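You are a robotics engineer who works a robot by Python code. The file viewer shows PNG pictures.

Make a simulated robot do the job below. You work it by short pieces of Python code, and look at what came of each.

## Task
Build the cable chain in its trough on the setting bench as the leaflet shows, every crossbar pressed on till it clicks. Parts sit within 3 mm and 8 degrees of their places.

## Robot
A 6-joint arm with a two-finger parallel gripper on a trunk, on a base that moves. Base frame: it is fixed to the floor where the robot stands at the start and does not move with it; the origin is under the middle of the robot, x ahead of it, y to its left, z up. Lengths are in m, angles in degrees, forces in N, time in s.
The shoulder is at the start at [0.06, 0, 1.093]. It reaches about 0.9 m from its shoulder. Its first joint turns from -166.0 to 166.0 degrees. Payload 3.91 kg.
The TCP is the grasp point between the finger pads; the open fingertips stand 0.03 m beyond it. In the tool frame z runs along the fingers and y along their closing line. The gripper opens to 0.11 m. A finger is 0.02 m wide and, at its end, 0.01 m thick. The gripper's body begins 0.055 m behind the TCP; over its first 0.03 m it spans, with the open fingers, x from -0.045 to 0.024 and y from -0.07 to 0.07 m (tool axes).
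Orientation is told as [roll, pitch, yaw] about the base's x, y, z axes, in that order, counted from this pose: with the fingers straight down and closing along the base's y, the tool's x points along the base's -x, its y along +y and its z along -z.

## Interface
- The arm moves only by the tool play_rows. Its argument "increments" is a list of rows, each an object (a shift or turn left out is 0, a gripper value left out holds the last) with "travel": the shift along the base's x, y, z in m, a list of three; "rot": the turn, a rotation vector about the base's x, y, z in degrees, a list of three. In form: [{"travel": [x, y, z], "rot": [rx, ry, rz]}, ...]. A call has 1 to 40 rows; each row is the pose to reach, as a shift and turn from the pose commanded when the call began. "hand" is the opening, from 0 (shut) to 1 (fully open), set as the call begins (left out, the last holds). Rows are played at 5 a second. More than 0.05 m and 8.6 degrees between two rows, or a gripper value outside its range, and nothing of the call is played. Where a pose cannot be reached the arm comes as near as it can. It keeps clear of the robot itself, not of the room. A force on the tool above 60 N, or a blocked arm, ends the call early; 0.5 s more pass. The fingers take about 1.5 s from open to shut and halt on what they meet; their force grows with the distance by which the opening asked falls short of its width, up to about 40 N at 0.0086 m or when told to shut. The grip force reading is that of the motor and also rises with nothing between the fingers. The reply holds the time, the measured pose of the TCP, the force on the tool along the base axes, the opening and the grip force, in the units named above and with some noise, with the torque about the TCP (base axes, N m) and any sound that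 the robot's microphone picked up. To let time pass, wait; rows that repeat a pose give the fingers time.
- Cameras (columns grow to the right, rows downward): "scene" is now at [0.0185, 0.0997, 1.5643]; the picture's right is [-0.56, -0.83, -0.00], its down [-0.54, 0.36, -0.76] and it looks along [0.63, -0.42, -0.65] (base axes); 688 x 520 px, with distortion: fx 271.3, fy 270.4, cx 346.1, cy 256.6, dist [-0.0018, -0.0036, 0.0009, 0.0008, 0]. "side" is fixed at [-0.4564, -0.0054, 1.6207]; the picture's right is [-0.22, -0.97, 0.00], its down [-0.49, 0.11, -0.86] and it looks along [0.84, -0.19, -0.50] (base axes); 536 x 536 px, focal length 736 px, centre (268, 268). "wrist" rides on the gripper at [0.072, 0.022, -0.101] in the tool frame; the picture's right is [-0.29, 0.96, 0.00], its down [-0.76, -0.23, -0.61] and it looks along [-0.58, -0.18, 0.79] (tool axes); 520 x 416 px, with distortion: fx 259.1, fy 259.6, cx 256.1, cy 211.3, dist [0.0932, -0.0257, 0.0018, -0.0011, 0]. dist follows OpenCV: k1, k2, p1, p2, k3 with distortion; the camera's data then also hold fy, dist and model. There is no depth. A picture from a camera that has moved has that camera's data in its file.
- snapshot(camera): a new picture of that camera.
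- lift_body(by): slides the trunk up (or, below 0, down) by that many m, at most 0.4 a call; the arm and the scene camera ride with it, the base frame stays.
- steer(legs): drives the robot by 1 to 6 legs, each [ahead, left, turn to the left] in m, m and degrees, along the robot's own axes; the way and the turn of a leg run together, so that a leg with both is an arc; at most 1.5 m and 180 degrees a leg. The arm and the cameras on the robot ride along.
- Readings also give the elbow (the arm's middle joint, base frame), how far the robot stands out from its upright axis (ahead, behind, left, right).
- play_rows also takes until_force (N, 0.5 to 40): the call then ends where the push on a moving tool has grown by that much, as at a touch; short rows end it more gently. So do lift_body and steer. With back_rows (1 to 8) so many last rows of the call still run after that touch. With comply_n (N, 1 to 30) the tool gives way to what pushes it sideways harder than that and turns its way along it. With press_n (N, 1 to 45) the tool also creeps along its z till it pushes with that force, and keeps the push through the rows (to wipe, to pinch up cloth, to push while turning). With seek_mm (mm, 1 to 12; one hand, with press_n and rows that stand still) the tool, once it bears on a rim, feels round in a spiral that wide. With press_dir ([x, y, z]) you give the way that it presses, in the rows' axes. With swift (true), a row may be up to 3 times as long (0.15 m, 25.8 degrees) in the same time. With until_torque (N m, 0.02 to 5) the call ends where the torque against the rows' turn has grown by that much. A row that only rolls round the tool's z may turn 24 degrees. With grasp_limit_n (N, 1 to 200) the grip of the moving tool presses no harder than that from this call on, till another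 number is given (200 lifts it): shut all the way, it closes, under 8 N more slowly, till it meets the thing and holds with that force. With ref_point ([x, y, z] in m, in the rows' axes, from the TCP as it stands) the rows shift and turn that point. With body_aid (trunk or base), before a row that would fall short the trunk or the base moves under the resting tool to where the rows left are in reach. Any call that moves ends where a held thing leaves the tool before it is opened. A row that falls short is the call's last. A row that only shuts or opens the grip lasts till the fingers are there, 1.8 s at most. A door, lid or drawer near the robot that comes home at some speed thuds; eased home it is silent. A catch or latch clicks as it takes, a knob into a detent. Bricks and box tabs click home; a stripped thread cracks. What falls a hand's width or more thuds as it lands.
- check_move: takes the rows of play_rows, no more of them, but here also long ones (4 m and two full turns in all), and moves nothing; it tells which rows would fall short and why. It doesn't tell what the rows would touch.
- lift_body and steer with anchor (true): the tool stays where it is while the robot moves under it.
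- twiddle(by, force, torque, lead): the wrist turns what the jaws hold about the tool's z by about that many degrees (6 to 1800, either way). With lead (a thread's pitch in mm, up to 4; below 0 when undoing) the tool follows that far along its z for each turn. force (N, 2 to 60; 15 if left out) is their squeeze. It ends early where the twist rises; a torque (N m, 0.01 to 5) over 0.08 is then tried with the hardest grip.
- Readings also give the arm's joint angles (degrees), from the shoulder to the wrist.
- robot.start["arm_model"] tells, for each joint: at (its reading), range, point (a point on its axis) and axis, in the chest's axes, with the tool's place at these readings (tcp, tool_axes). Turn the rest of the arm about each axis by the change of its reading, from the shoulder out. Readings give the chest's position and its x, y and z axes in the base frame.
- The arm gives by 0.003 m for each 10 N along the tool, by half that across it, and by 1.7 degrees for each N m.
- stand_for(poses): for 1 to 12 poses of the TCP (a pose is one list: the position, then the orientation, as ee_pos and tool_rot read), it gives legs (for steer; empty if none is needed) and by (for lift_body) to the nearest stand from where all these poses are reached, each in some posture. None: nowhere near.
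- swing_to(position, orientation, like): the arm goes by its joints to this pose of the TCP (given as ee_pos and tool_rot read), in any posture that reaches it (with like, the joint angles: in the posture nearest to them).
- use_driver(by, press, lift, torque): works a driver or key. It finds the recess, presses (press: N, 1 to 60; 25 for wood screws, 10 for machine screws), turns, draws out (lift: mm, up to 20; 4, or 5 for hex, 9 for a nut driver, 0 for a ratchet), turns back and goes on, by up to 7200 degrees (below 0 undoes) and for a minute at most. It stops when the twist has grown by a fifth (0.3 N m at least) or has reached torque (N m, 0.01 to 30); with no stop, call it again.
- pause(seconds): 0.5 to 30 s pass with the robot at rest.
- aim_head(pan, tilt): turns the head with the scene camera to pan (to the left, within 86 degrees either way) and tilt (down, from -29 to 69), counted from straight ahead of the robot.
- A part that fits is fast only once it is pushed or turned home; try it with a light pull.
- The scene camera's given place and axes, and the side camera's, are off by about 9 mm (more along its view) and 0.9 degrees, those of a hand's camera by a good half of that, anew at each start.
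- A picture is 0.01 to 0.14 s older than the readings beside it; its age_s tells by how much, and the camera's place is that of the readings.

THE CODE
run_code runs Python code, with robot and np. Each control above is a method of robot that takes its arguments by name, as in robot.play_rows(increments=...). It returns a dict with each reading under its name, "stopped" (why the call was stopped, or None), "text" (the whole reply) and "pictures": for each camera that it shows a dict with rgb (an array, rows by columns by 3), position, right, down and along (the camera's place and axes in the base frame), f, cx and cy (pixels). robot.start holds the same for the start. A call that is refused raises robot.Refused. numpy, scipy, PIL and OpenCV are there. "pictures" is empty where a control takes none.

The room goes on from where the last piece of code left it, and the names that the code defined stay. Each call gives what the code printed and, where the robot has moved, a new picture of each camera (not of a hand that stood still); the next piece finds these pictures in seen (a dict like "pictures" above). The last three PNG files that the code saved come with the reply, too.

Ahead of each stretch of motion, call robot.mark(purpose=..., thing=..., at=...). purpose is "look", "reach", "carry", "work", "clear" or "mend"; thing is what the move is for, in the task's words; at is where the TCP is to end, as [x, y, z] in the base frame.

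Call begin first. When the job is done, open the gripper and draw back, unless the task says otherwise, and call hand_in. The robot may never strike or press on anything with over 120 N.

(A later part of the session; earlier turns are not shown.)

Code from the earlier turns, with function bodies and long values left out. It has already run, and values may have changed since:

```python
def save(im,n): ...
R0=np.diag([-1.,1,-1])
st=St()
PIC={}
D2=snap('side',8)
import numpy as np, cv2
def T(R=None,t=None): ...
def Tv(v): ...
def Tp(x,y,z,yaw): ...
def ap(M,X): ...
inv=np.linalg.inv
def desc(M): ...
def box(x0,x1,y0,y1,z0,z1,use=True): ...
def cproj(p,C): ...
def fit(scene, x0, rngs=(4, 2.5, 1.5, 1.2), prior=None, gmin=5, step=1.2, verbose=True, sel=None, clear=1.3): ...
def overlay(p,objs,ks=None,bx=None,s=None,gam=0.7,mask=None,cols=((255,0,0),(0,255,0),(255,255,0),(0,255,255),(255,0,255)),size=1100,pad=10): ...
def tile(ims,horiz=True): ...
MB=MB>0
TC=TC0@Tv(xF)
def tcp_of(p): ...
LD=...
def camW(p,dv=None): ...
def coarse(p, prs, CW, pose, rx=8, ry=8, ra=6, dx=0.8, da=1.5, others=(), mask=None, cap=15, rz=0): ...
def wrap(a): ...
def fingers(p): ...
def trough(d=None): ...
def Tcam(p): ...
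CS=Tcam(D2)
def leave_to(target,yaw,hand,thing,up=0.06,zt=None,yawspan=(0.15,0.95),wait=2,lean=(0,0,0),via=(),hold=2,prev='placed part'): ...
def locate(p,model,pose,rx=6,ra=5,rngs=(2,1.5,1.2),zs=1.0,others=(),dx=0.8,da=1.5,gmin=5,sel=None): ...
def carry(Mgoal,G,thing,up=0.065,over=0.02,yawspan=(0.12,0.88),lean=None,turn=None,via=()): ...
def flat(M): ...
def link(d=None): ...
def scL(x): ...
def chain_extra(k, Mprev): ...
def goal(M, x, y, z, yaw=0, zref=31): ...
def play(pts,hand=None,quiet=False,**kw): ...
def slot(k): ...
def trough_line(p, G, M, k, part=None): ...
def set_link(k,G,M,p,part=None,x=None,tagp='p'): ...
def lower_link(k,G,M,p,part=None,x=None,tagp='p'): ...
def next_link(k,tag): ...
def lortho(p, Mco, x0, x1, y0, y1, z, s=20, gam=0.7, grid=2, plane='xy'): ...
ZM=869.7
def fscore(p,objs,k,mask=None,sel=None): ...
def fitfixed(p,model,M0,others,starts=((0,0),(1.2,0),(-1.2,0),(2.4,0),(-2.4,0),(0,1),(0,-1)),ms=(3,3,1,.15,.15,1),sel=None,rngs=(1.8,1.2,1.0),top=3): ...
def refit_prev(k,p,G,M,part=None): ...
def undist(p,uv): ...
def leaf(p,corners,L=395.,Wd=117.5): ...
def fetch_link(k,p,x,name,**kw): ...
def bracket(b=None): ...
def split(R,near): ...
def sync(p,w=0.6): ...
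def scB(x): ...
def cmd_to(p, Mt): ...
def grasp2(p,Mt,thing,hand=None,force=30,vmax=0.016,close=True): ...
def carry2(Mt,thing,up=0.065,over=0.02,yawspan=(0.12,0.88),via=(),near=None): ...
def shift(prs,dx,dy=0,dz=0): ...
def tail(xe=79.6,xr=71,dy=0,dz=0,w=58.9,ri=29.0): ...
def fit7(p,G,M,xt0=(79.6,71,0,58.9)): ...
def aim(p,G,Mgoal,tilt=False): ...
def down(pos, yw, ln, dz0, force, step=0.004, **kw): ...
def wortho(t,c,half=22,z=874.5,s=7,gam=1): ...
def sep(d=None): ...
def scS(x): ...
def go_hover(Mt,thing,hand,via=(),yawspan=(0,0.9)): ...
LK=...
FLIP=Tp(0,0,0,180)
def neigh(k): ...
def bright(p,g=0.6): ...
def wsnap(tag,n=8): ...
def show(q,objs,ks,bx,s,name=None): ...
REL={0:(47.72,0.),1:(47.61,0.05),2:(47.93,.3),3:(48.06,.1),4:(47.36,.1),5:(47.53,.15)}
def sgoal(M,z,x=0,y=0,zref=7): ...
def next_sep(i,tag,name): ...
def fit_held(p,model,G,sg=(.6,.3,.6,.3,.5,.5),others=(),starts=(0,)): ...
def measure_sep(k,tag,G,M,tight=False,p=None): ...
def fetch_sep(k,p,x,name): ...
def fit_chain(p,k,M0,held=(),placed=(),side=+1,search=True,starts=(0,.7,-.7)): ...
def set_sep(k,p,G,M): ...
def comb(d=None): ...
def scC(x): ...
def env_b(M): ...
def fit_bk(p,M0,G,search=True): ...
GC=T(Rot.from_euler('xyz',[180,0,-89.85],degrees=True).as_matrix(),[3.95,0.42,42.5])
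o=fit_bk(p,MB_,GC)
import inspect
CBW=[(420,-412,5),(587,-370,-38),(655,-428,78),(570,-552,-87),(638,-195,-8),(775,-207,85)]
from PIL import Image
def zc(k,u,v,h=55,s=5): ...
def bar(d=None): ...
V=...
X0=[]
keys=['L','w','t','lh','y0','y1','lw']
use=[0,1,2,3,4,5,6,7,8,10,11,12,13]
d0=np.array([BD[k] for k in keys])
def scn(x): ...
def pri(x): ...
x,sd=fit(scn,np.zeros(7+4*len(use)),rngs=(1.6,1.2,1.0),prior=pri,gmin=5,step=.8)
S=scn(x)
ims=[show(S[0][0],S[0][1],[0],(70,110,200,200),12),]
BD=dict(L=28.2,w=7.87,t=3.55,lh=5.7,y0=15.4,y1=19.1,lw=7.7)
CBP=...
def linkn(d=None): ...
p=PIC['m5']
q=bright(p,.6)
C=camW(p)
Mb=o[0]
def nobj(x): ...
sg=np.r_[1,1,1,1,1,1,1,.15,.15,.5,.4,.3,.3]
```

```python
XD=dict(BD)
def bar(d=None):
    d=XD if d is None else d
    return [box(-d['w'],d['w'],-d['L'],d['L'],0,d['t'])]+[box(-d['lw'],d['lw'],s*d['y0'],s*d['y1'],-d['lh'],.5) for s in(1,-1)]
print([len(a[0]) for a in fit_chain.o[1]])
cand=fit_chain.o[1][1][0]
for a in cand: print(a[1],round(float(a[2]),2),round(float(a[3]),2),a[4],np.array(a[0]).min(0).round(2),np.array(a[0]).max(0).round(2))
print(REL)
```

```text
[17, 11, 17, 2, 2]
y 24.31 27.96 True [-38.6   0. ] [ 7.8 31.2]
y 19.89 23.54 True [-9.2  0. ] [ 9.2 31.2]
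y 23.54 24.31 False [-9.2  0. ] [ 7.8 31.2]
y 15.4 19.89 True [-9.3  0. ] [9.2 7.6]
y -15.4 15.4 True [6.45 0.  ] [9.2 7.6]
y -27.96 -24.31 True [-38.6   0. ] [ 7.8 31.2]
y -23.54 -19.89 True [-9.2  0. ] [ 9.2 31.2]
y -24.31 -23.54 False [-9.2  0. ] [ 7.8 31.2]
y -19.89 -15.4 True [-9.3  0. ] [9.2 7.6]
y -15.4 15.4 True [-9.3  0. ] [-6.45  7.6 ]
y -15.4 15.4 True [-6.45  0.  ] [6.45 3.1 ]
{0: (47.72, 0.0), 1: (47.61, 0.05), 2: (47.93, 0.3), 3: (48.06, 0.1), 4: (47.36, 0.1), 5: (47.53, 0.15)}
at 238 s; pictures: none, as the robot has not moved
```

```python
BD=dict(H=31.2,Lh=38.6,Wo=27.96,t=3.65,Wn=19.89,a=7.8,a2=9.2,a3=9.2,bx=9.3,bx2=9.2,py=15.4,bh=7.6,pc=0.,px=6.45,pd=4.5)
print([(np.abs(np.array(a[0])-np.array(b[0])).max().round(2)) for a,b in zip(bracket(),cand)])
xx,sd=fit(lambda x:[(q,nobj(x),[0,1],MB)],np.zeros(13),rngs=(1.6,1.2,1.0),prior=lambda x:x/sg*.6,gmin=4,step=.6)
print(xx.round(2),sd.round(2))
show(q,nobj(xx),[0,1],(300,30,500,215),7,'a.png')
```

```text
[np.float64(0.0), np.float64(0.0), np.float64(0.0), np.float64(0.0), np.float64(0.0), np.float64(0.0), np.float64(0.0), np.float64(0.0), np.float64(0.0), np.float64(0.0), np.float64(0.0)]
fit: v0k0 n1752 0.35 v0k1 n1759 0.36
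[-0.08 -0.49  0.04  0.24  0.36 -0.04  0.14 -0.    0.11  0.12  0.13 -0.38  0.12] [0.06 0.08 0.08 0.08 0.03 0.03 0.04 0.03 0.05 0.03 0.03 0.03 0.04]
at 238 s; pictures: a.png
```

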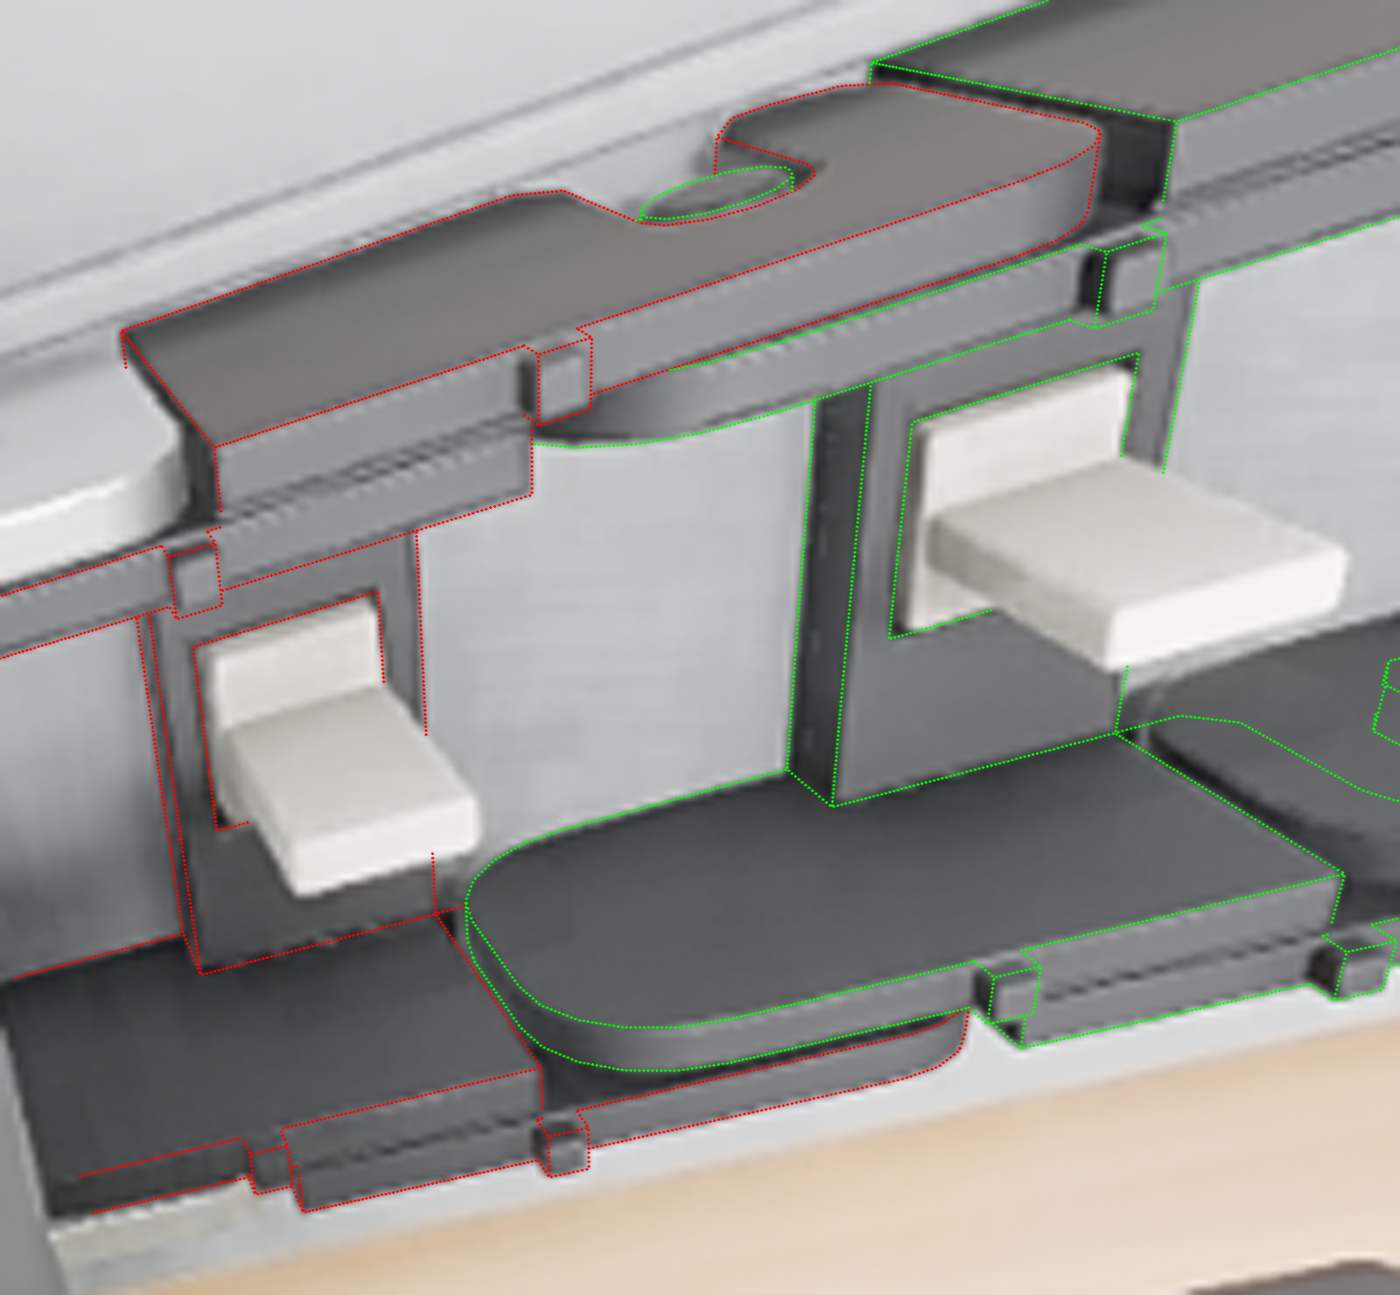

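```python
LN=dict(LD);LN.update(n0=8.85,n1=8.6,nw=2.7,nh=2.3)
ZB=ZM+XD['lh']
ims=[]
for k in ['m5','m3','s1b','s1a','s4a','t0']:
    q=PIC[k];print(k,end=' ')
    x0=locate(q,bar(),np.array([638,-195,ZB,82.]),rx=12,ra=10,dx=1.,da=2,zs=.3)
    C=camW(q);uv=cproj(q,ap(C,np.array([x0[:3]])))[0];u0=int(np.clip(uv[0]-40,0,440));v0=int(np.clip(uv[1]-40,0,336))
    ims.append(show(q,locate.sc[1],[0],(u0,v0,u0+80,v0+80),6))
Image.fromarray(np.vstack([np.hstack(ims[j*3:j*3+3]) for j in range(2)])).save('a.png')
# side picture
def side_fit(pose):
    q=coarse(D2,bar(),CS,pose,rx=16,ry=16,ra=12,dx=1.5,da=3)
    x,sd=fit(lambda x:[(D2,[(bar(),CS@Tp(*x))],[0],None)],q,rngs=(1.6,1.2,1.),prior=lambda x:np.r_[(x[2]-pose[2])/.1],gmin=5,verbose=False);return x,sd
SF={}
for i,(x,y,h) in enumerate(CBW):
    SF[i],sd=side_fit(np.array([x+6.5,y-5,873+5.7,h+90.]));print(i,SF[i].round(1),sd.round(1), (SF[i][[0,1,3]]-CBP[i]).round(1) if i in CBP else '')
save(overlay(D2,[(bar(),CS@Tp(*SF[i])) for i in range(6)],ks=list(range(6)),bx=(200,250,470,390),s=6,gam=1,cols=[(255,0,0)]*6),'b.png')
```

```text
m5 fit: v0k0 n95 0.31
 located [ 634.89 -194.83  875.36   80.81] sd [0.3  0.28 0.29 0.54] off guess [-3.1  0.2 -0.  -1.2] score 14.4
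m3 fit: v0k0 n112 0.25
 located [ 634.06 -194.23  875.36   80.87] sd [0.26 0.21 0.29 0.31] off guess [-3.9  0.8 -0.  -1.1] score 14.6
s1b fit: v0k0 n218 0.23
 located [ 634.96 -195.82  875.52   80.84] sd [0.24 0.4  0.28 0.25] off guess [-3.  -0.8  0.1 -1.2] score 12.2
s1a fit: v0k0 n205 0.18
 located [ 634.23 -197.12  875.45   80.58] sd [0.23 0.34 0.29 0.25] off guess [-3.8 -2.1  0.1 -1.4] score 11.9
s4a fit: v0k0 n237 0.24
 located [ 634.69 -195.79  875.49   81.04] sd [0.19 0.3  0.29 0.18] off guess [-3.3 -0.8  0.1 -1. ] score 12.7
t0 fit: v0k0 n97 0.18
 located [ 635.84 -195.94  875.42   80.5 ] sd [0.28 0.29 0.3  0.53] off guess [-2.2 -0.9  0.  -1.5] score 14.6
0 [ 430.2 -420.4  878.7   96.1] [0.4 0.3 0.1 0.9] [ 8.  -2.6 -0.4]
1 [ 596.5 -376.4  878.7   52.6] [0.5 0.4 0.1 1.1] [ 9.8 -4.4  0.4]
2 [ 664.2 -435.5  878.7  166.4] [0.4 0.5 0.1 1.4] [11.9 -5.7 -0. ]
3 [ 570.6 -555.5  878.7    5.3] [0.3 0.6 0.1 1.1] [ 8.6 -4.1 -0.9]
4 [ 647.3 -199.3  878.7   79.8] [0.6 0.3 0.1 0.8] 
5 [ 778.4 -208.4  878.7  167.3] [0.4 0.5 0.1 1.5]
at 238 s; pictures: a.png, b.png
```

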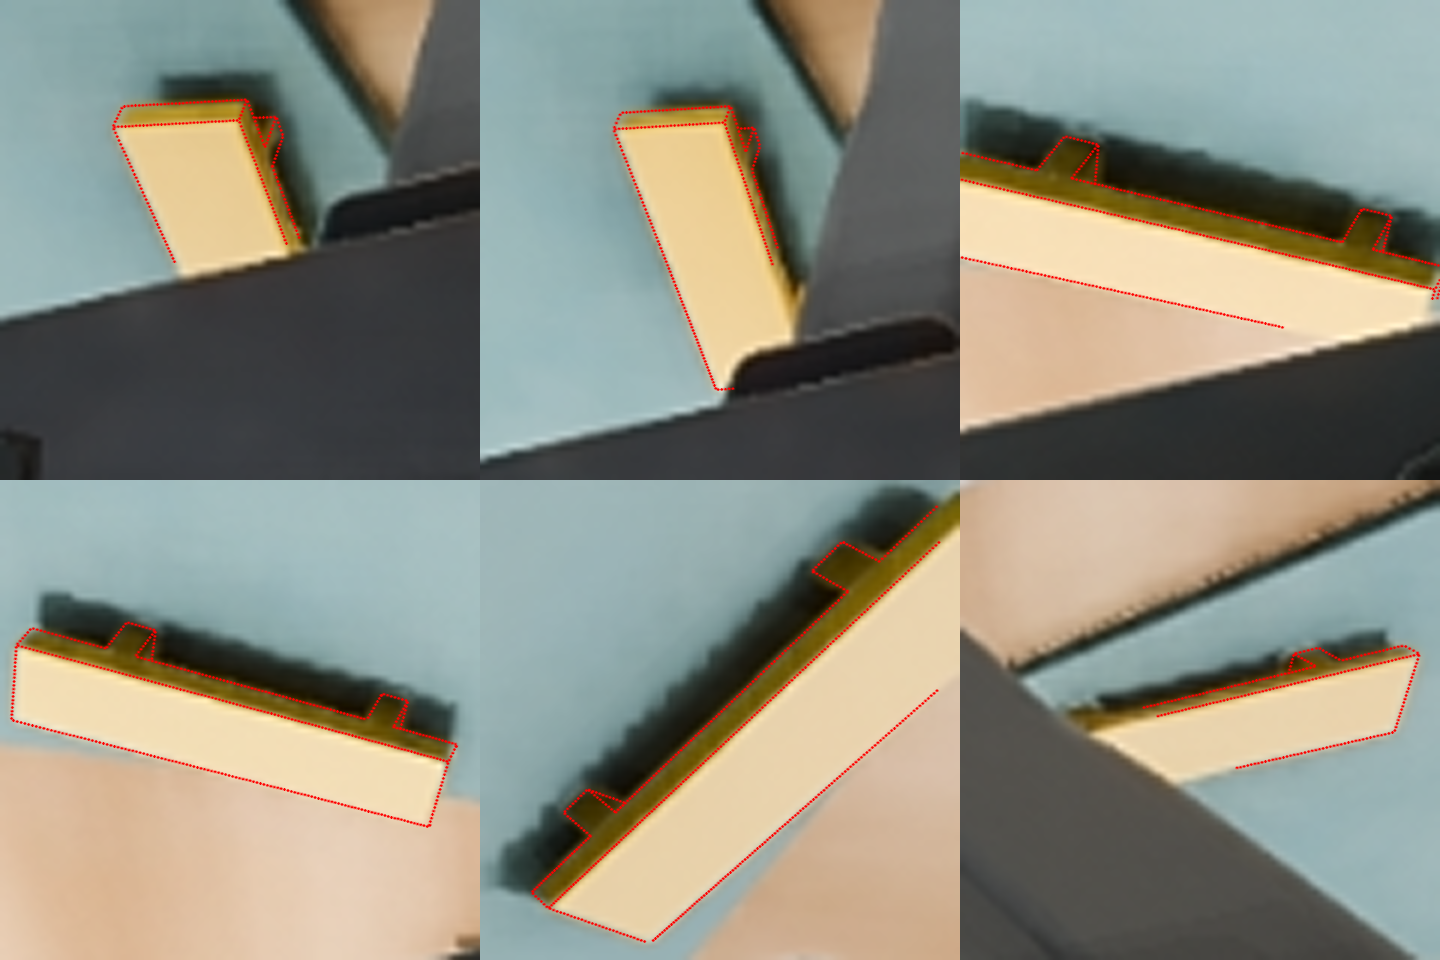

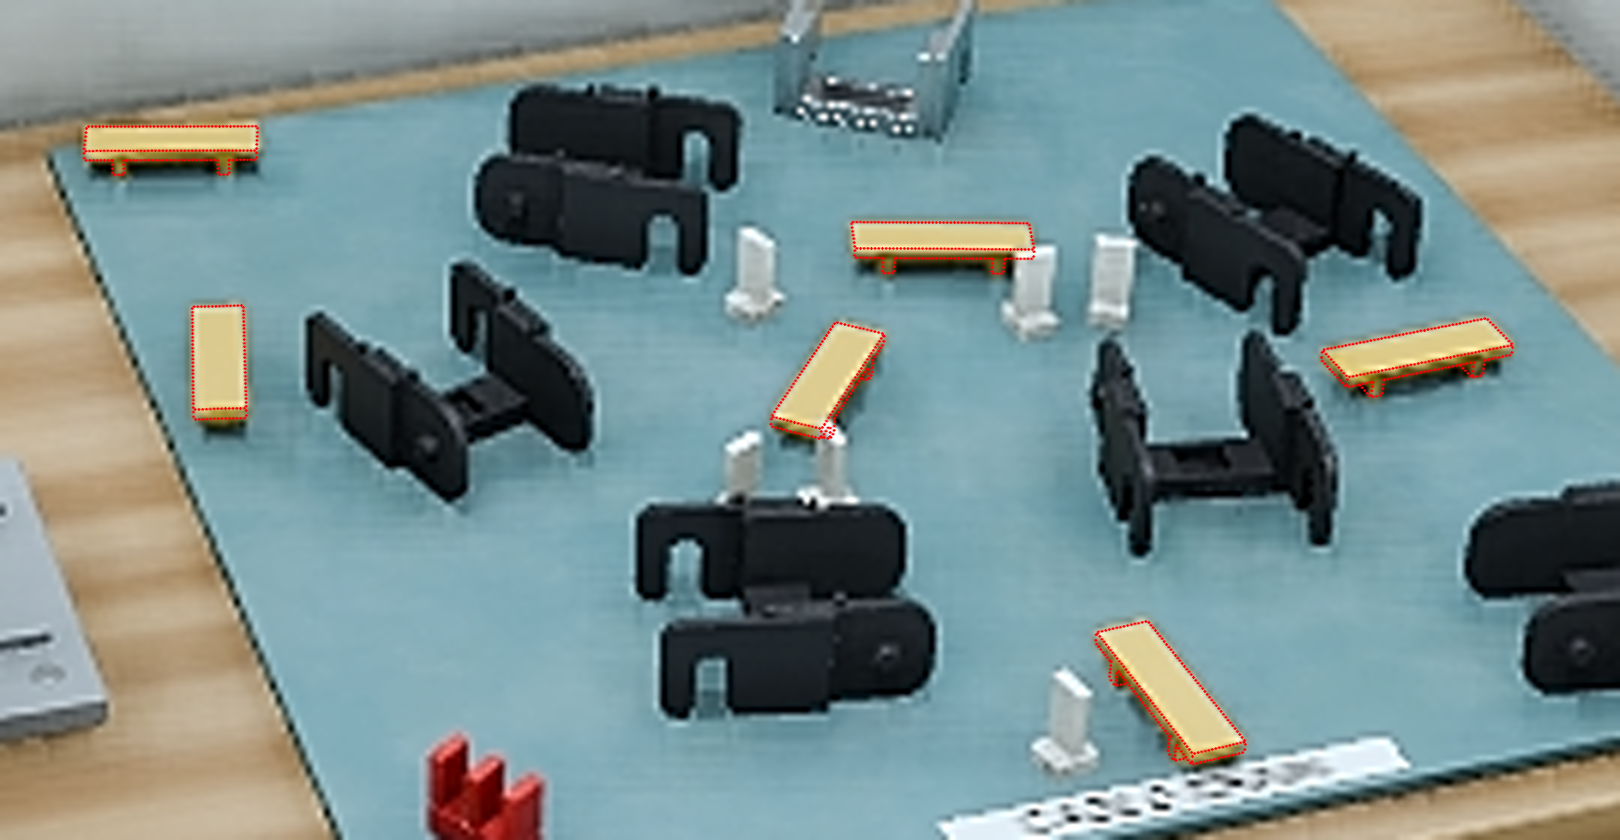

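```python
CBP[4]=np.array([634.8,-195.3,80.8]);CBP[5]=np.array([764.,-204.,167.6])
print(np.round(inv(Tp(0,0,0,st.yaw)@FLIP)[:3,:3]@tcp_of(PIC['m5'])[:3,:3],3))
def barpose(i,yawtool):
    x,y,h=CBP[i];h=yawtool-90+wrap(2*(h-(yawtool-90)))/2;return np.array([x,y,ZB,h])
TZ=ZM+2.2+30.3-ZB   # TCP above the plate's underside
def bartool(b,dz=0): return Tp(*b)@Tp(0,0,TZ+dz,90)@FLIP
b=barpose(4,-9);print(b,TZ)
Mt=bartool(b,30)
r=leave_to(Mt[:3,3]/1000,b[3]+90,0.26,'yellow crossbar',up=0.045)
p=wsnap('x1a');b=locate(p,bar(),b,rx=4,ra=4,zs=.4);show(p,locate.sc[1],[0],(180,70,330,230),6,'a.png')
```

```text
[[ 1.     0.004  0.005]
 [ 0.004 -1.     0.005]
 [ 0.005 -0.005 -1.   ]]
[ 634.8 -195.3  875.4  -99.2] 26.799999999999955
time_s: 241.1 | ee_pos: [0.634, -0.1966, 0.9316] | tool_rot: [0.1, 0.3, -8.9] | force: [-0.2, 0.8, 0.3] | mean force: [-0.06, 0.0, -0.3] | moment: [0.02, 0.01, 0.02] | finger_gap: 0.0286 | grip_force: 0.0 | joint angles: [-10.6, 53.5, 0.0, 66.8, 0.2, 59.9, 19.3] | joints allow a turn about the tool's z of: [150.0, -190.0]
fit: v0k0 n134 0.20
 located [ 634.79 -195.71  875.19  -99.26] sd [0.1  0.08 0.28 0.17] off guess [-0.  -0.4 -0.2 -0.1] score 15.0
at 241 s; pictures: scene, wrist, side, a.png
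```

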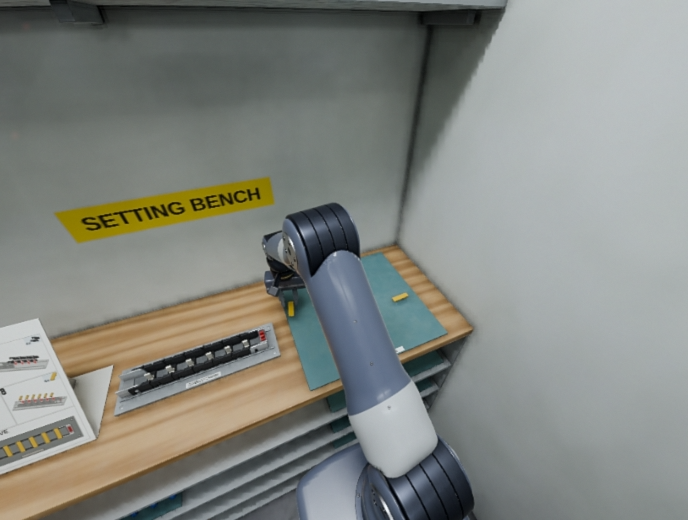

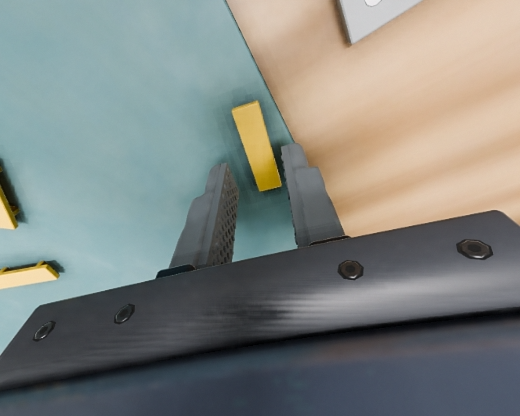

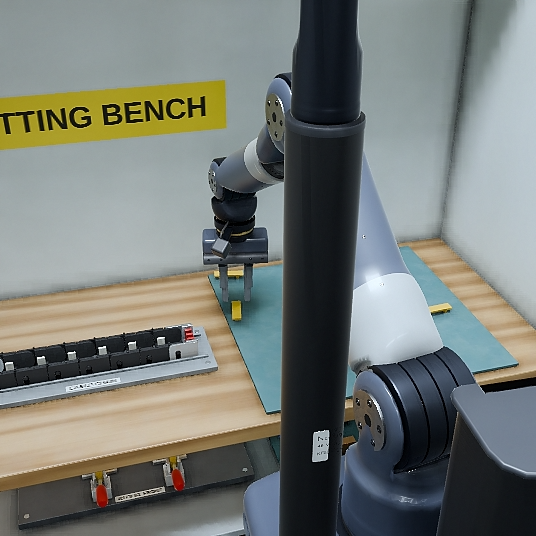

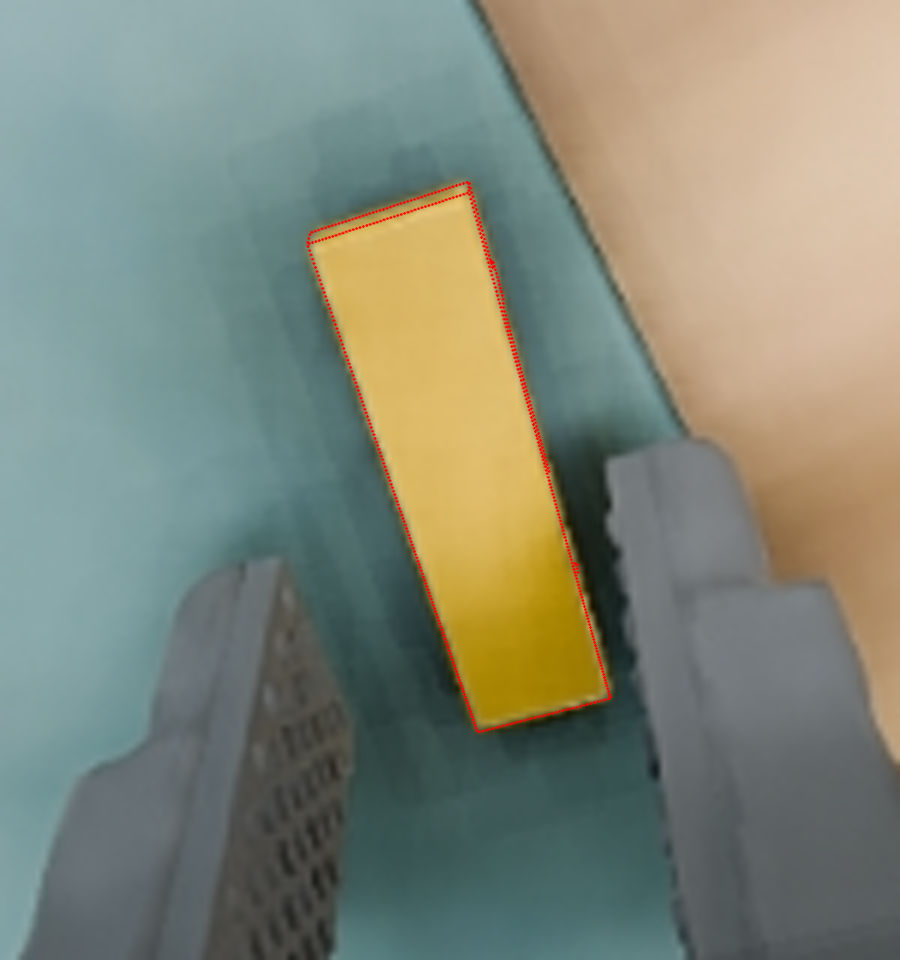

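```python
print(R0)
def bartool(b,dz=0): return Tp(*b)@Tp(0,0,TZ+dz,90)@T(R0)
E=inv(bartool(b,30))@tcp_of(p);print(E.round(2))
assert np.abs(E[:3,:3]-np.eye(3)).max()<0.03
r=grasp2(p,bartool(b),'yellow crossbar',force=38)
p=wsnap('x1c')
G0=inv(bartool(b))@Tp(*b)
GX=fit_held(p,bar(),G0,sg=(.3,.8,.6,.5,.3,.3),starts=((0,0),(0,1),(0,-1)))
print(desc(inv(G0)@GX))
show(p,[(bar(),inv(TC)@GX),fingers(p)],[0],(180,90,330,250),6,'a.png')
```

```text
[[-1.  0.  0.]
 [ 0.  1.  0.]
 [ 0.  0. -1.]]
[[ 1.    0.01  0.    0.07]
 [-0.01  1.    0.   -0.43]
 [-0.   -0.    1.    0.29]
 [ 0.    0.    0.    1.  ]]
time_s: 241.9 | ee_pos: [0.6338, -0.1946, 0.9012] | tool_rot: [0.0, 0.4, -9.4] | force: [-0.1, 0.1, 0.6] | moment: [0.0, 0.01, -0.02] | finger_gap: 0.0286 | grip_force: 0.1 | joint angles: [-10.7, 56.4, 0.0, 67.3, 0.2, 56.6, 19.9] | joints allow a turn about the tool's z of: [150.0, -190.0]
time_s: 242.7 | ee_pos: [0.6338, -0.1946, 0.9015] | tool_rot: [-0.1, 0.2, -9.5] | force: [0.3, 1.0, 0.6] | mean force: [-0.01, 0.18, 0.18] | moment: [-0.02, -0.03, -0.02] | finger_gap: 0.0149 | grip_force: 40.0 | joint angles: [-10.8, 56.3, 0.0, 67.4, -0.1, 56.4, 20.2] | joints allow a turn about the tool's z of: [150.0, -190.0]
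 held [  -0.65   -0.05   26.55 -179.46    0.06  -89.7 ] scores [(0.58, -0.6), (0.58, -0.6), (0.45, 0.8)]
[ 0.05  0.65  0.25  0.54 -0.06 -0.3 ]
at 243 s; pictures: scene, wrist, side, a.png
```

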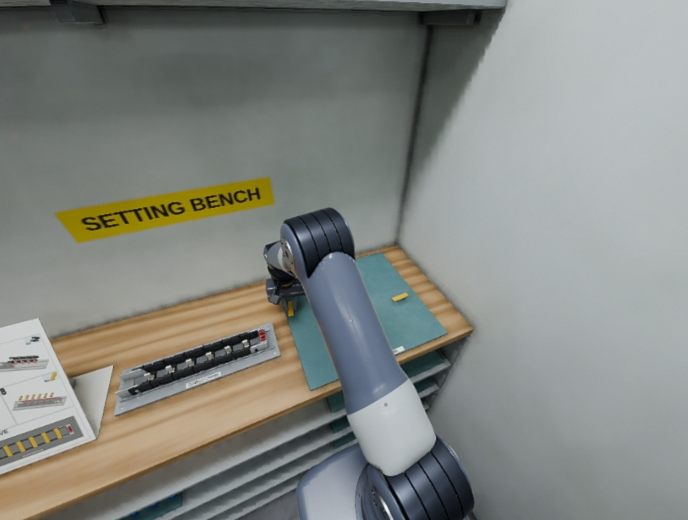

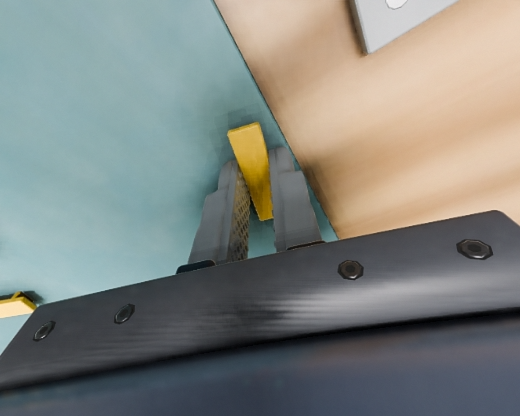

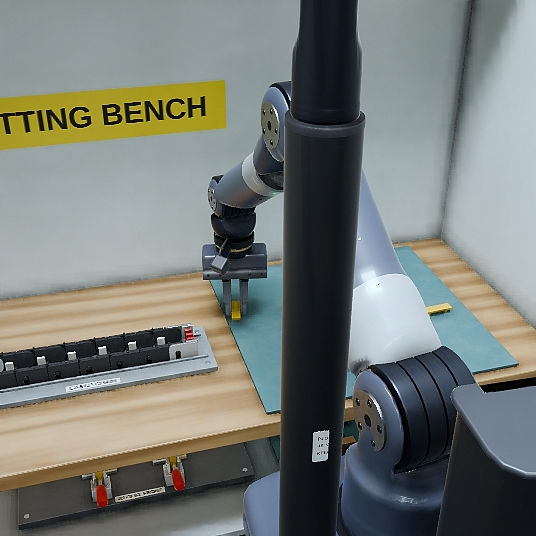

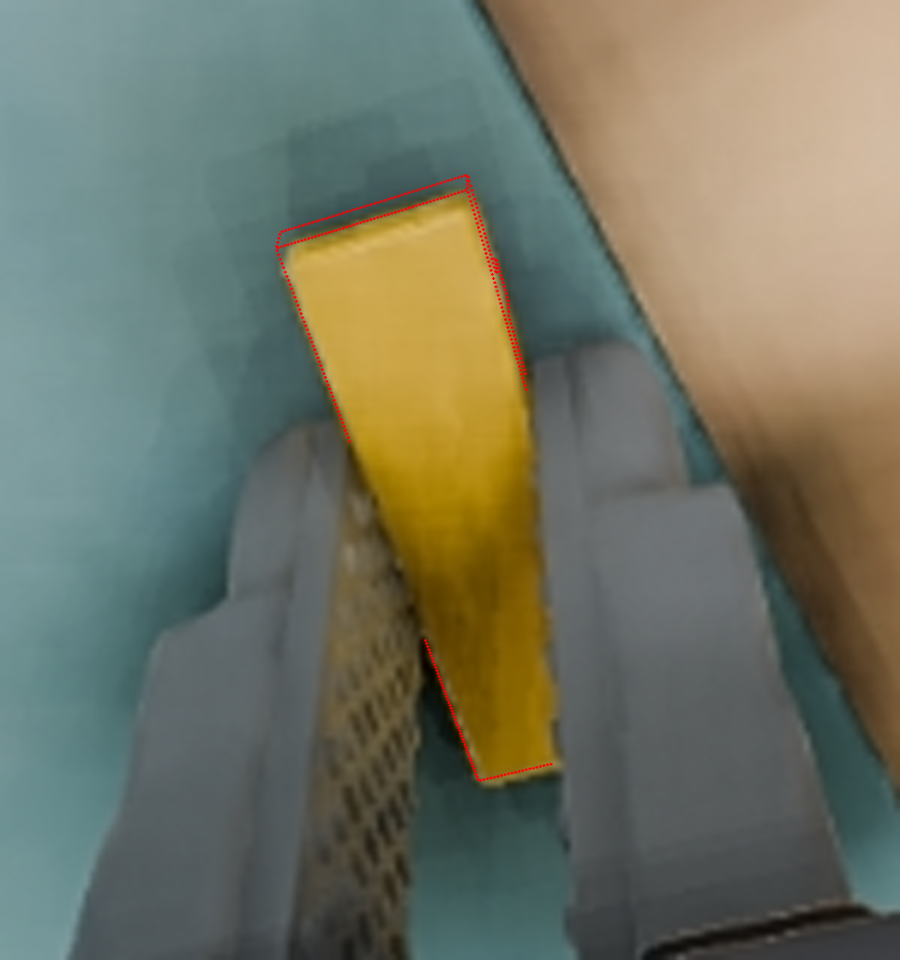

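```python
def held_bar(p,G0,ys=(-2,-1,0,1,2,3),sg=(.3,1.5,.7,.5,.3,.3),others=()):
    res=[];m=bar();oth=[fingers(p)]+list(others)
    for s in ys:
        x0=np.zeros(6);x0[1]=s
        x,sd=fit(lambda x:[(p,[(m,inv(TC)@G0@Tv(x))]+oth,[0],MB)],x0,rngs=(1.4,1.1,1.0),step=.6,prior=lambda x:x/np.array(sg)*.6,verbose=False,gmin=4)
        res.append((fscore(p,[(m,inv(TC)@G0@Tv(x))]+oth,0),x,sd))
    res.sort(key=lambda a:-a[0])
    for a in res[:4]: print('  ',round(float(a[0]),3),a[1].round(2),a[2][:3].round(2))
    return G0@Tv(res[0][1])
GX=held_bar(p,G0)
show(p,[(bar(),inv(TC)@GX),fingers(p)],[0],(210,110,300,230),10,'a.png')
```

```text
0.792 [ 0.05  1.72  0.24  0.16 -0.04 -0.41] [0.09 0.18 0.39]
   0.655 [ 0.36  3.21 -1.11 -0.48 -0.03 -0.52] [0.1  0.2  0.41]
   0.621 [-0.26  0.36  1.43  0.98 -0.1  -0.25] [0.1  0.2  0.41]
   0.58 [ 0.05  0.58  0.25  0.31 -0.08 -0.37] [0.1  0.21 0.42]
at 243 s; pictures: a.png
```

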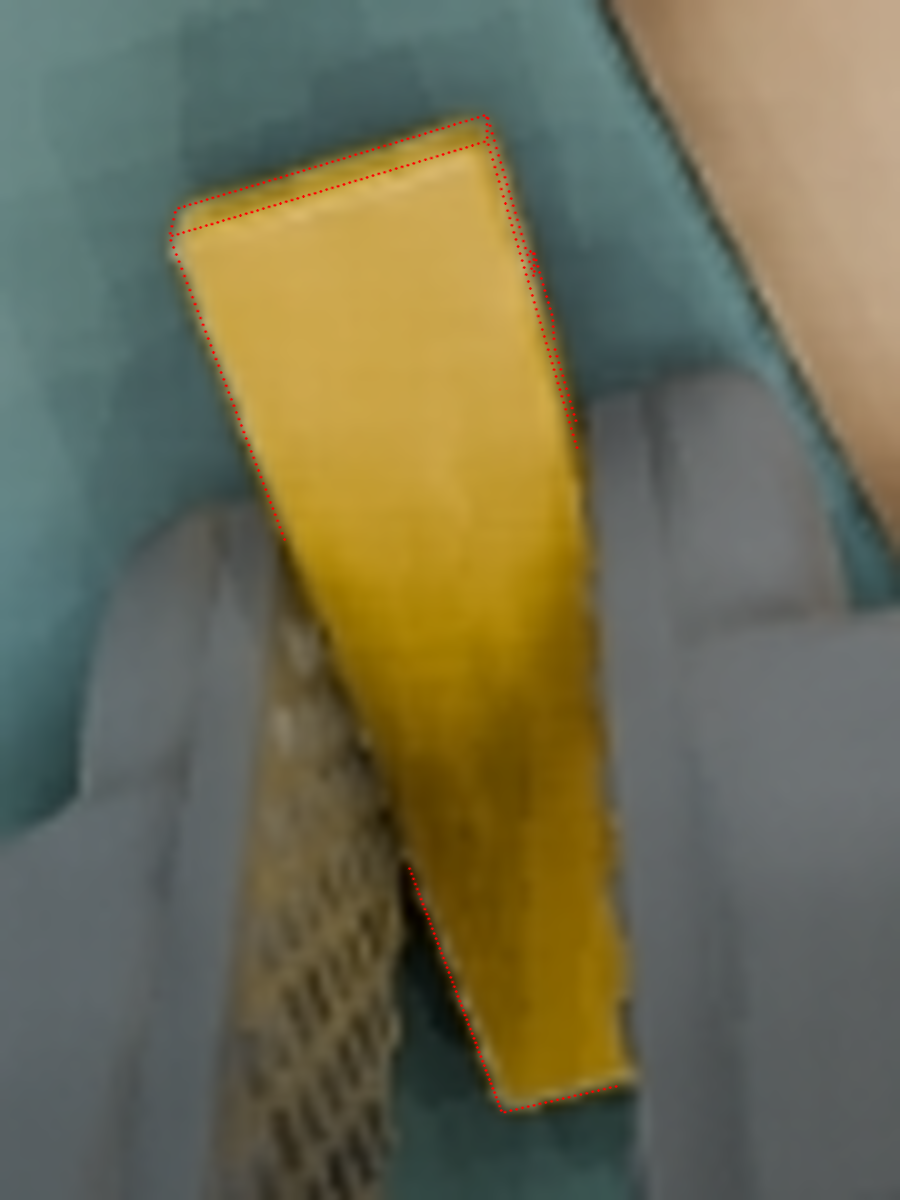

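```python
HL=LD['H']
def fit_x(p,k,M0,G,done=(),search=True,starts=((0,0),(0,.7),(0,-.7)),name='a.png'):
    q=bright(p,.65);C=camW(p);lk=linkn(LN)
    prev,rp=(lk,-np.array(REL[k-1])) if k>0 else (trough(),np.array([-24.85,0]))
    nxt,rn=(lk if k<5 else bracket()),np.array(REL[k])
    def objs(M,r):
        Mp=M@Tp(rp[0]+r[0],rp[1]+r[1],0,r[2]);Mn=M@Tp(rn[0]+r[3],rn[1]+r[4],0,r[5])
        o=[(lk,C@M),(prev,C@Mp),(nxt,C@Mn),(bar(),inv(TC)@G),(sep(),C@M@Tp(0,0,2.9,0)),(sep() if k<5 else comb(),C@Mn@Tp(0,0,2.9,0)),fingers(p)]
        if k>0: o+=[(sep(),C@Mp@Tp(0,0,2.9,0)),(tail(150,150,0,0),C@M)]
        if k>1: o+=[(lk,C@Mp@Tp(-47.7,0,0,0))]
        if k==1: o+=[(trough(),C@Mp@Tp(-24.85,0,0,0))]
        if k<4: o+=[(lk,C@Mn@Tp(47.7,0,0,0))]
        if k-1 in done: o+=[(bar(),C@Mp@Tp(0,0,HL,0))]
        if k+1 in done: o+=[(bar(),C@Mn@Tp(0,0,HL,0))]
        return o
    M=flat(M0)
    if search: M=Tp(*coarse(q,lk+shift(nxt,*rn)+(shift(prev,*rp) if k>0 else []),C,desc(M)[[0,1,2,5]],rx=3.2,ry=3.2,ra=0,dx=.4,rz=1,others=objs(M,np.zeros(6))[3:],mask=MB))
    sg=np.array([3,3,1,.15,.15,.5,.3,.3,.3,.3,.3,.3]);res=[]
    for s in starts:
        x0=np.zeros(12);x0[:2]=s
        x,sd=fit(lambda x:[(q,objs(M@Tv(x[:6]),x[6:]),[0,1,2],MB)],x0,rngs=(1.4,1.1,1.0),prior=lambda x:x/sg*.6,gmin=4,verbose=False,step=1.2)
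        o=objs(M@Tv(x[:6]),x[6:]);res.append((fscore(q,o,0)*2+fscore(q,o,1)+fscore(q,o,2),x,sd))
    res.sort(key=lambda a:-a[0]);x=res[0][1];M=M@Tv(x[:6]);o=objs(M,x[6:]);fit_x.o=(q,o)
    print(' link',desc(M),'rel',x[6:].round(2),'sd',res[0][2][:3].round(2),'starts',[(round(float(a),2),b[:3].round(1).tolist()) for a,b,_ in res])
    e=desc(inv(goal(M,0,0,HL,zref=HL))@tcp_of(p)@G);print(' bar in seat',e)
    if name: show(q,o,[3,0,1,2],(140,40,400,250),6,name)
    return M,e
def bar_hover(k,G,dz=9.5): return goal(LK[k],-0.1,0,HL+dz,zref=HL)@inv(G)
Mt=bar_hover(0,GX);yw,ln=split(Mt[:3,:3],st.yaw);print(Mt[:3,3],yw,ln)
Mt=Tp(*Mt[:3,3],yw)@T(R0)
r=carry2(Mt,'yellow crossbar',up=0.075,over=0.022)
p=wsnap('y1a');GX=held_bar(p,GX,ys=(-.7,0,.7),sg=(.2,.5,.4,.3,.2,.2))
M,e=fit_x(p,0,LK[0],GX)
```

```text
[526.14930634 188.01894296 940.41306638] 3.910730396651161 [0.03382925 0.16398191 0.        ]
time_s: 247.2 | ee_pos: [0.5252, 0.1882, 0.9401] | tool_rot: [-0.3, 0.2, 3.9] | force: [0.3, 0.9, -0.7] | mean force: [-0.04, 0.3, -0.11] | moment: [-0.03, 0.01, -0.01] | finger_gap: 0.0149 | grip_force: 40.4 | joint angles: [-48.4, 68.6, 0.0, 34.7, 0.0, 77.0, 44.4] | joints allow a turn about the tool's z of: [120.0, -210.0]
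   0.677 [ 0.06  0.09 -0.51 -0.38 -0.    0.09] [0.07 0.12 0.26]
   0.605 [-0.04 -1.01  0.15  0.48 -0.05  0.17] [0.08 0.13 0.27]
   0.521 [-0.04  1.12  0.05 -0.08 -0.03  0.13] [0.08 0.13 0.34]
 link [526.75 188.47 873.07   0.31   0.17 -86.45] rel [-0.7  -0.41  0.1   0.5   0.22 -0.05] sd [0.07 0.06 0.1 ] starts [(2.25, [-0.1, 0.2, -0.0]), (2.21, [-0.0, -0.0, 0.4]), (2.06, [0.1, -0.0, 0.6])]
 bar in seat [ 0.57  0.64  8.41 -0.44 -0.3   0.02]
at 247 s; pictures: scene, wrist, side, a.png
```

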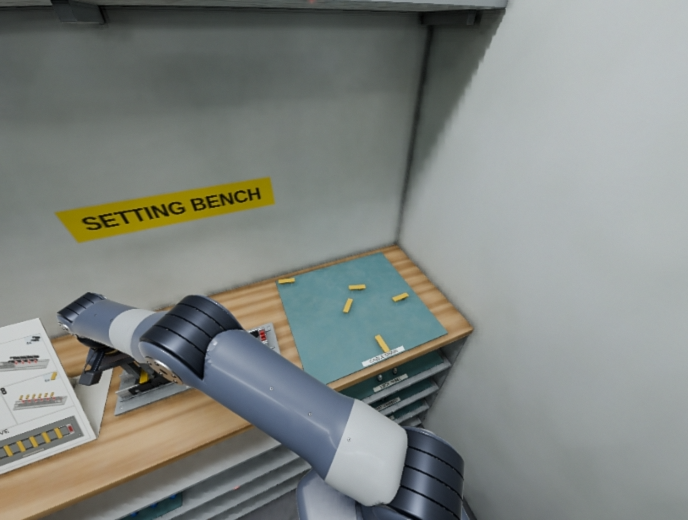

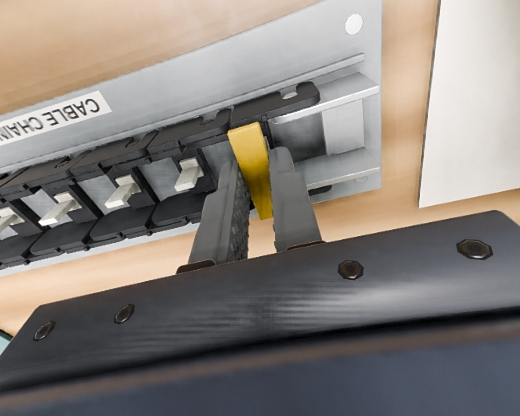

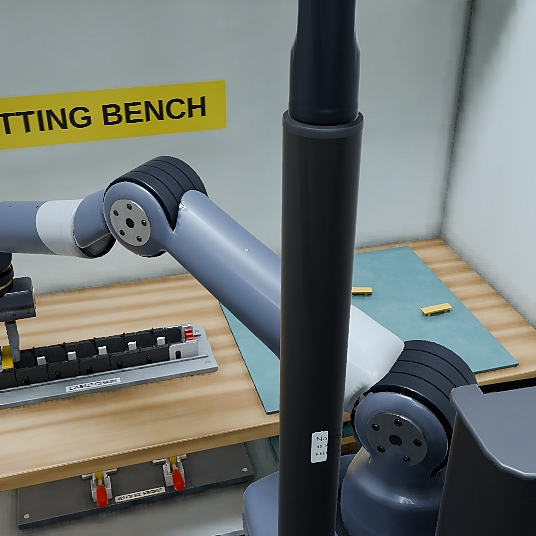

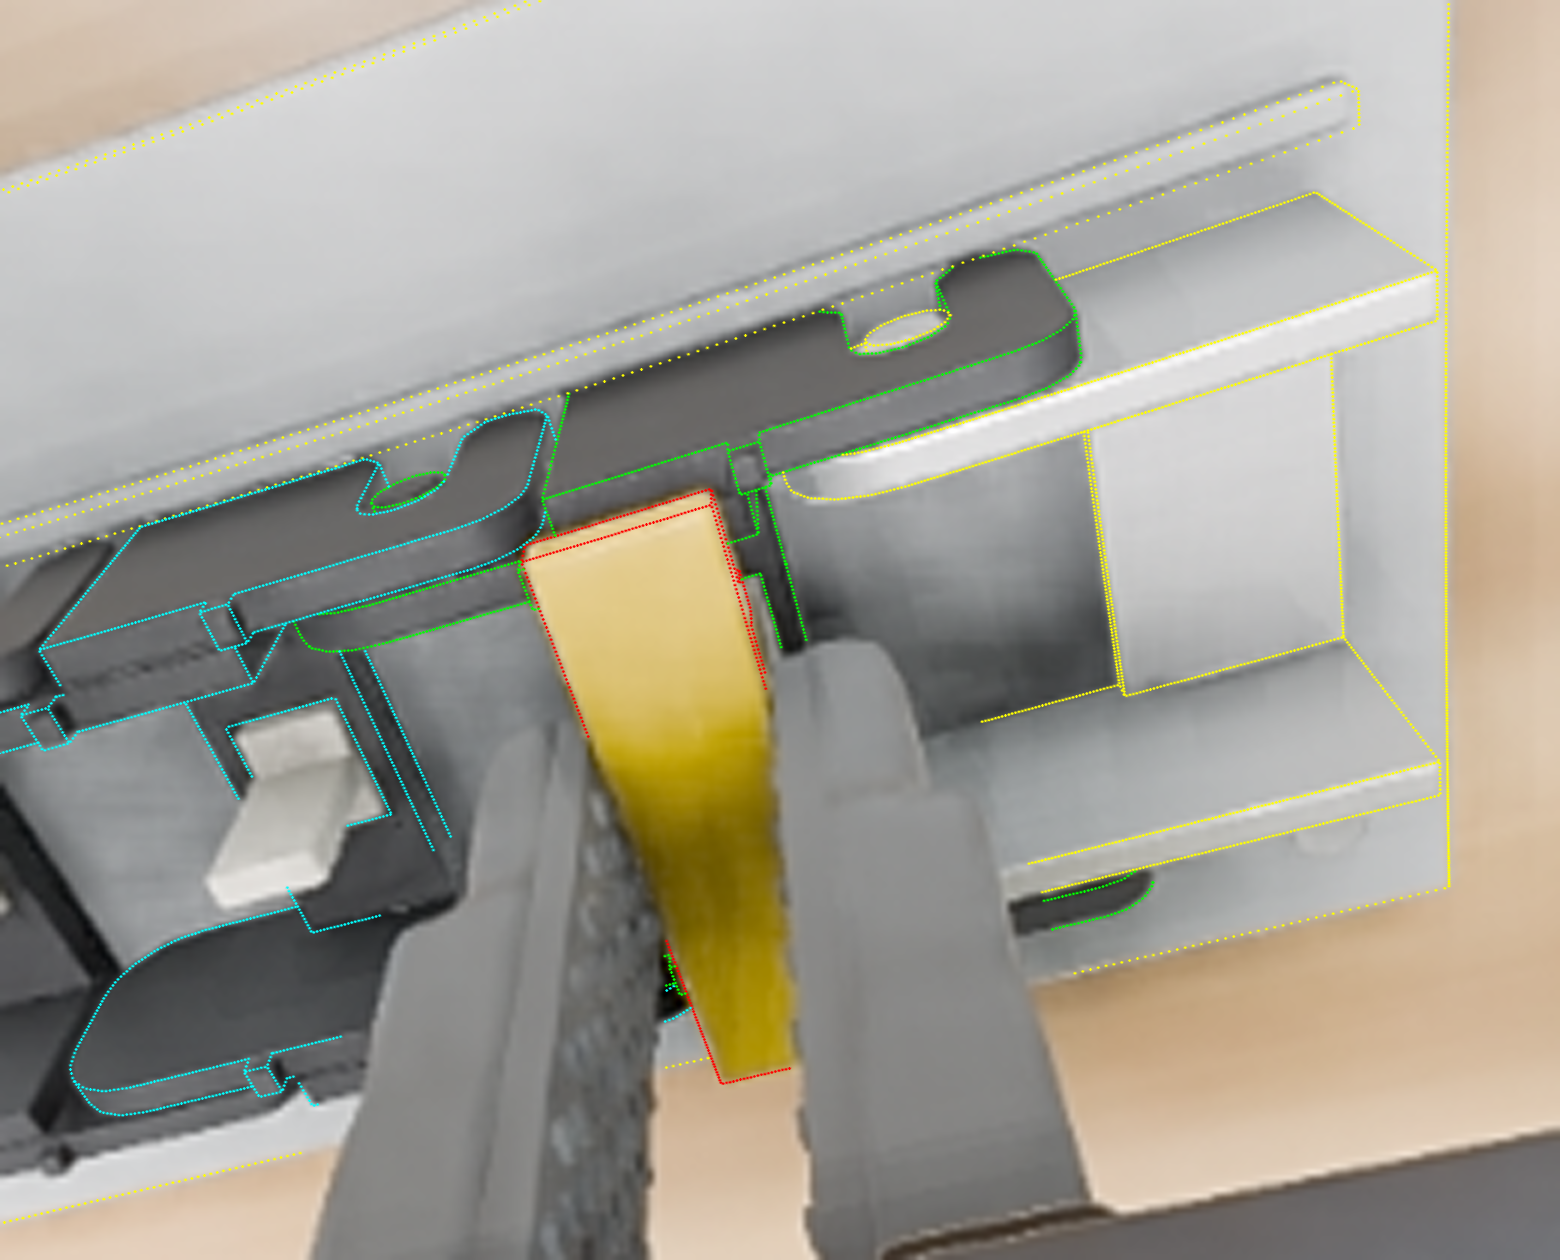

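```python
pos,yw,ln=aim(p,GX,goal(M,0.0,0.1,HL-3.5,zref=HL))
robot.mark(purpose="carry",thing="yellow crossbar",at=(pos+[0,0,0.0035]).round(4).tolist())
r=down(pos,yw,ln,1.2,6,step=0.002)
p=wsnap('y1b');G2=held_bar(p,GX,ys=(-.5,0,.5),sg=(.2,.4,.6,.8,.2,.2))
M,e=fit_x(p,0,M,G2)
```

```text
shift mm [ -0.58   0.54 -11.91] turn [ 0.32 -0.42 -0.02]
time_s: 248.9 | ee_pos: [0.5263, 0.189, 0.9316] | tool_rot: [-0.3, 0.1, 4.0] | force: [-0.8, -1.1, 3.5] | moment: [-0.01, -0.09, 0.02] | finger_gap: 0.0149 | grip_force: 40.2 | joint angles: [-48.4, 69.4, 0.0, 34.8, -0.1, 76.0, 44.5] | joints allow a turn about the tool's z of: [120.0, -210.0] | heard: snap
 went down 8.5
   0.712 [ 0.13  0.04 -0.26 -0.33 -0.03 -0.11] [0.09 0.17 0.34]
   0.712 [ 0.12  0.04 -0.26 -0.33 -0.03 -0.11] [0.09 0.17 0.34]
   0.712 [ 0.12  0.04 -0.26 -0.33 -0.03 -0.11] [0.09 0.17 0.34]
 link [527.35 188.71 873.35   0.35   0.12 -86.39] rel [-0.59 -0.36  0.08  0.46  0.14  0.05] sd [0.07 0.06 0.09] starts [(2.2, [-0.2, 0.2, 0.3]), (2.1, [-0.2, -0.2, 1.0]), (1.56, [-0.3, -0.8, 1.8])]
 bar in seat [ 0.27  0.54 -0.61 -0.63 -0.34 -0.14]
at 249 s; pictures: scene, wrist, side, a.png
```

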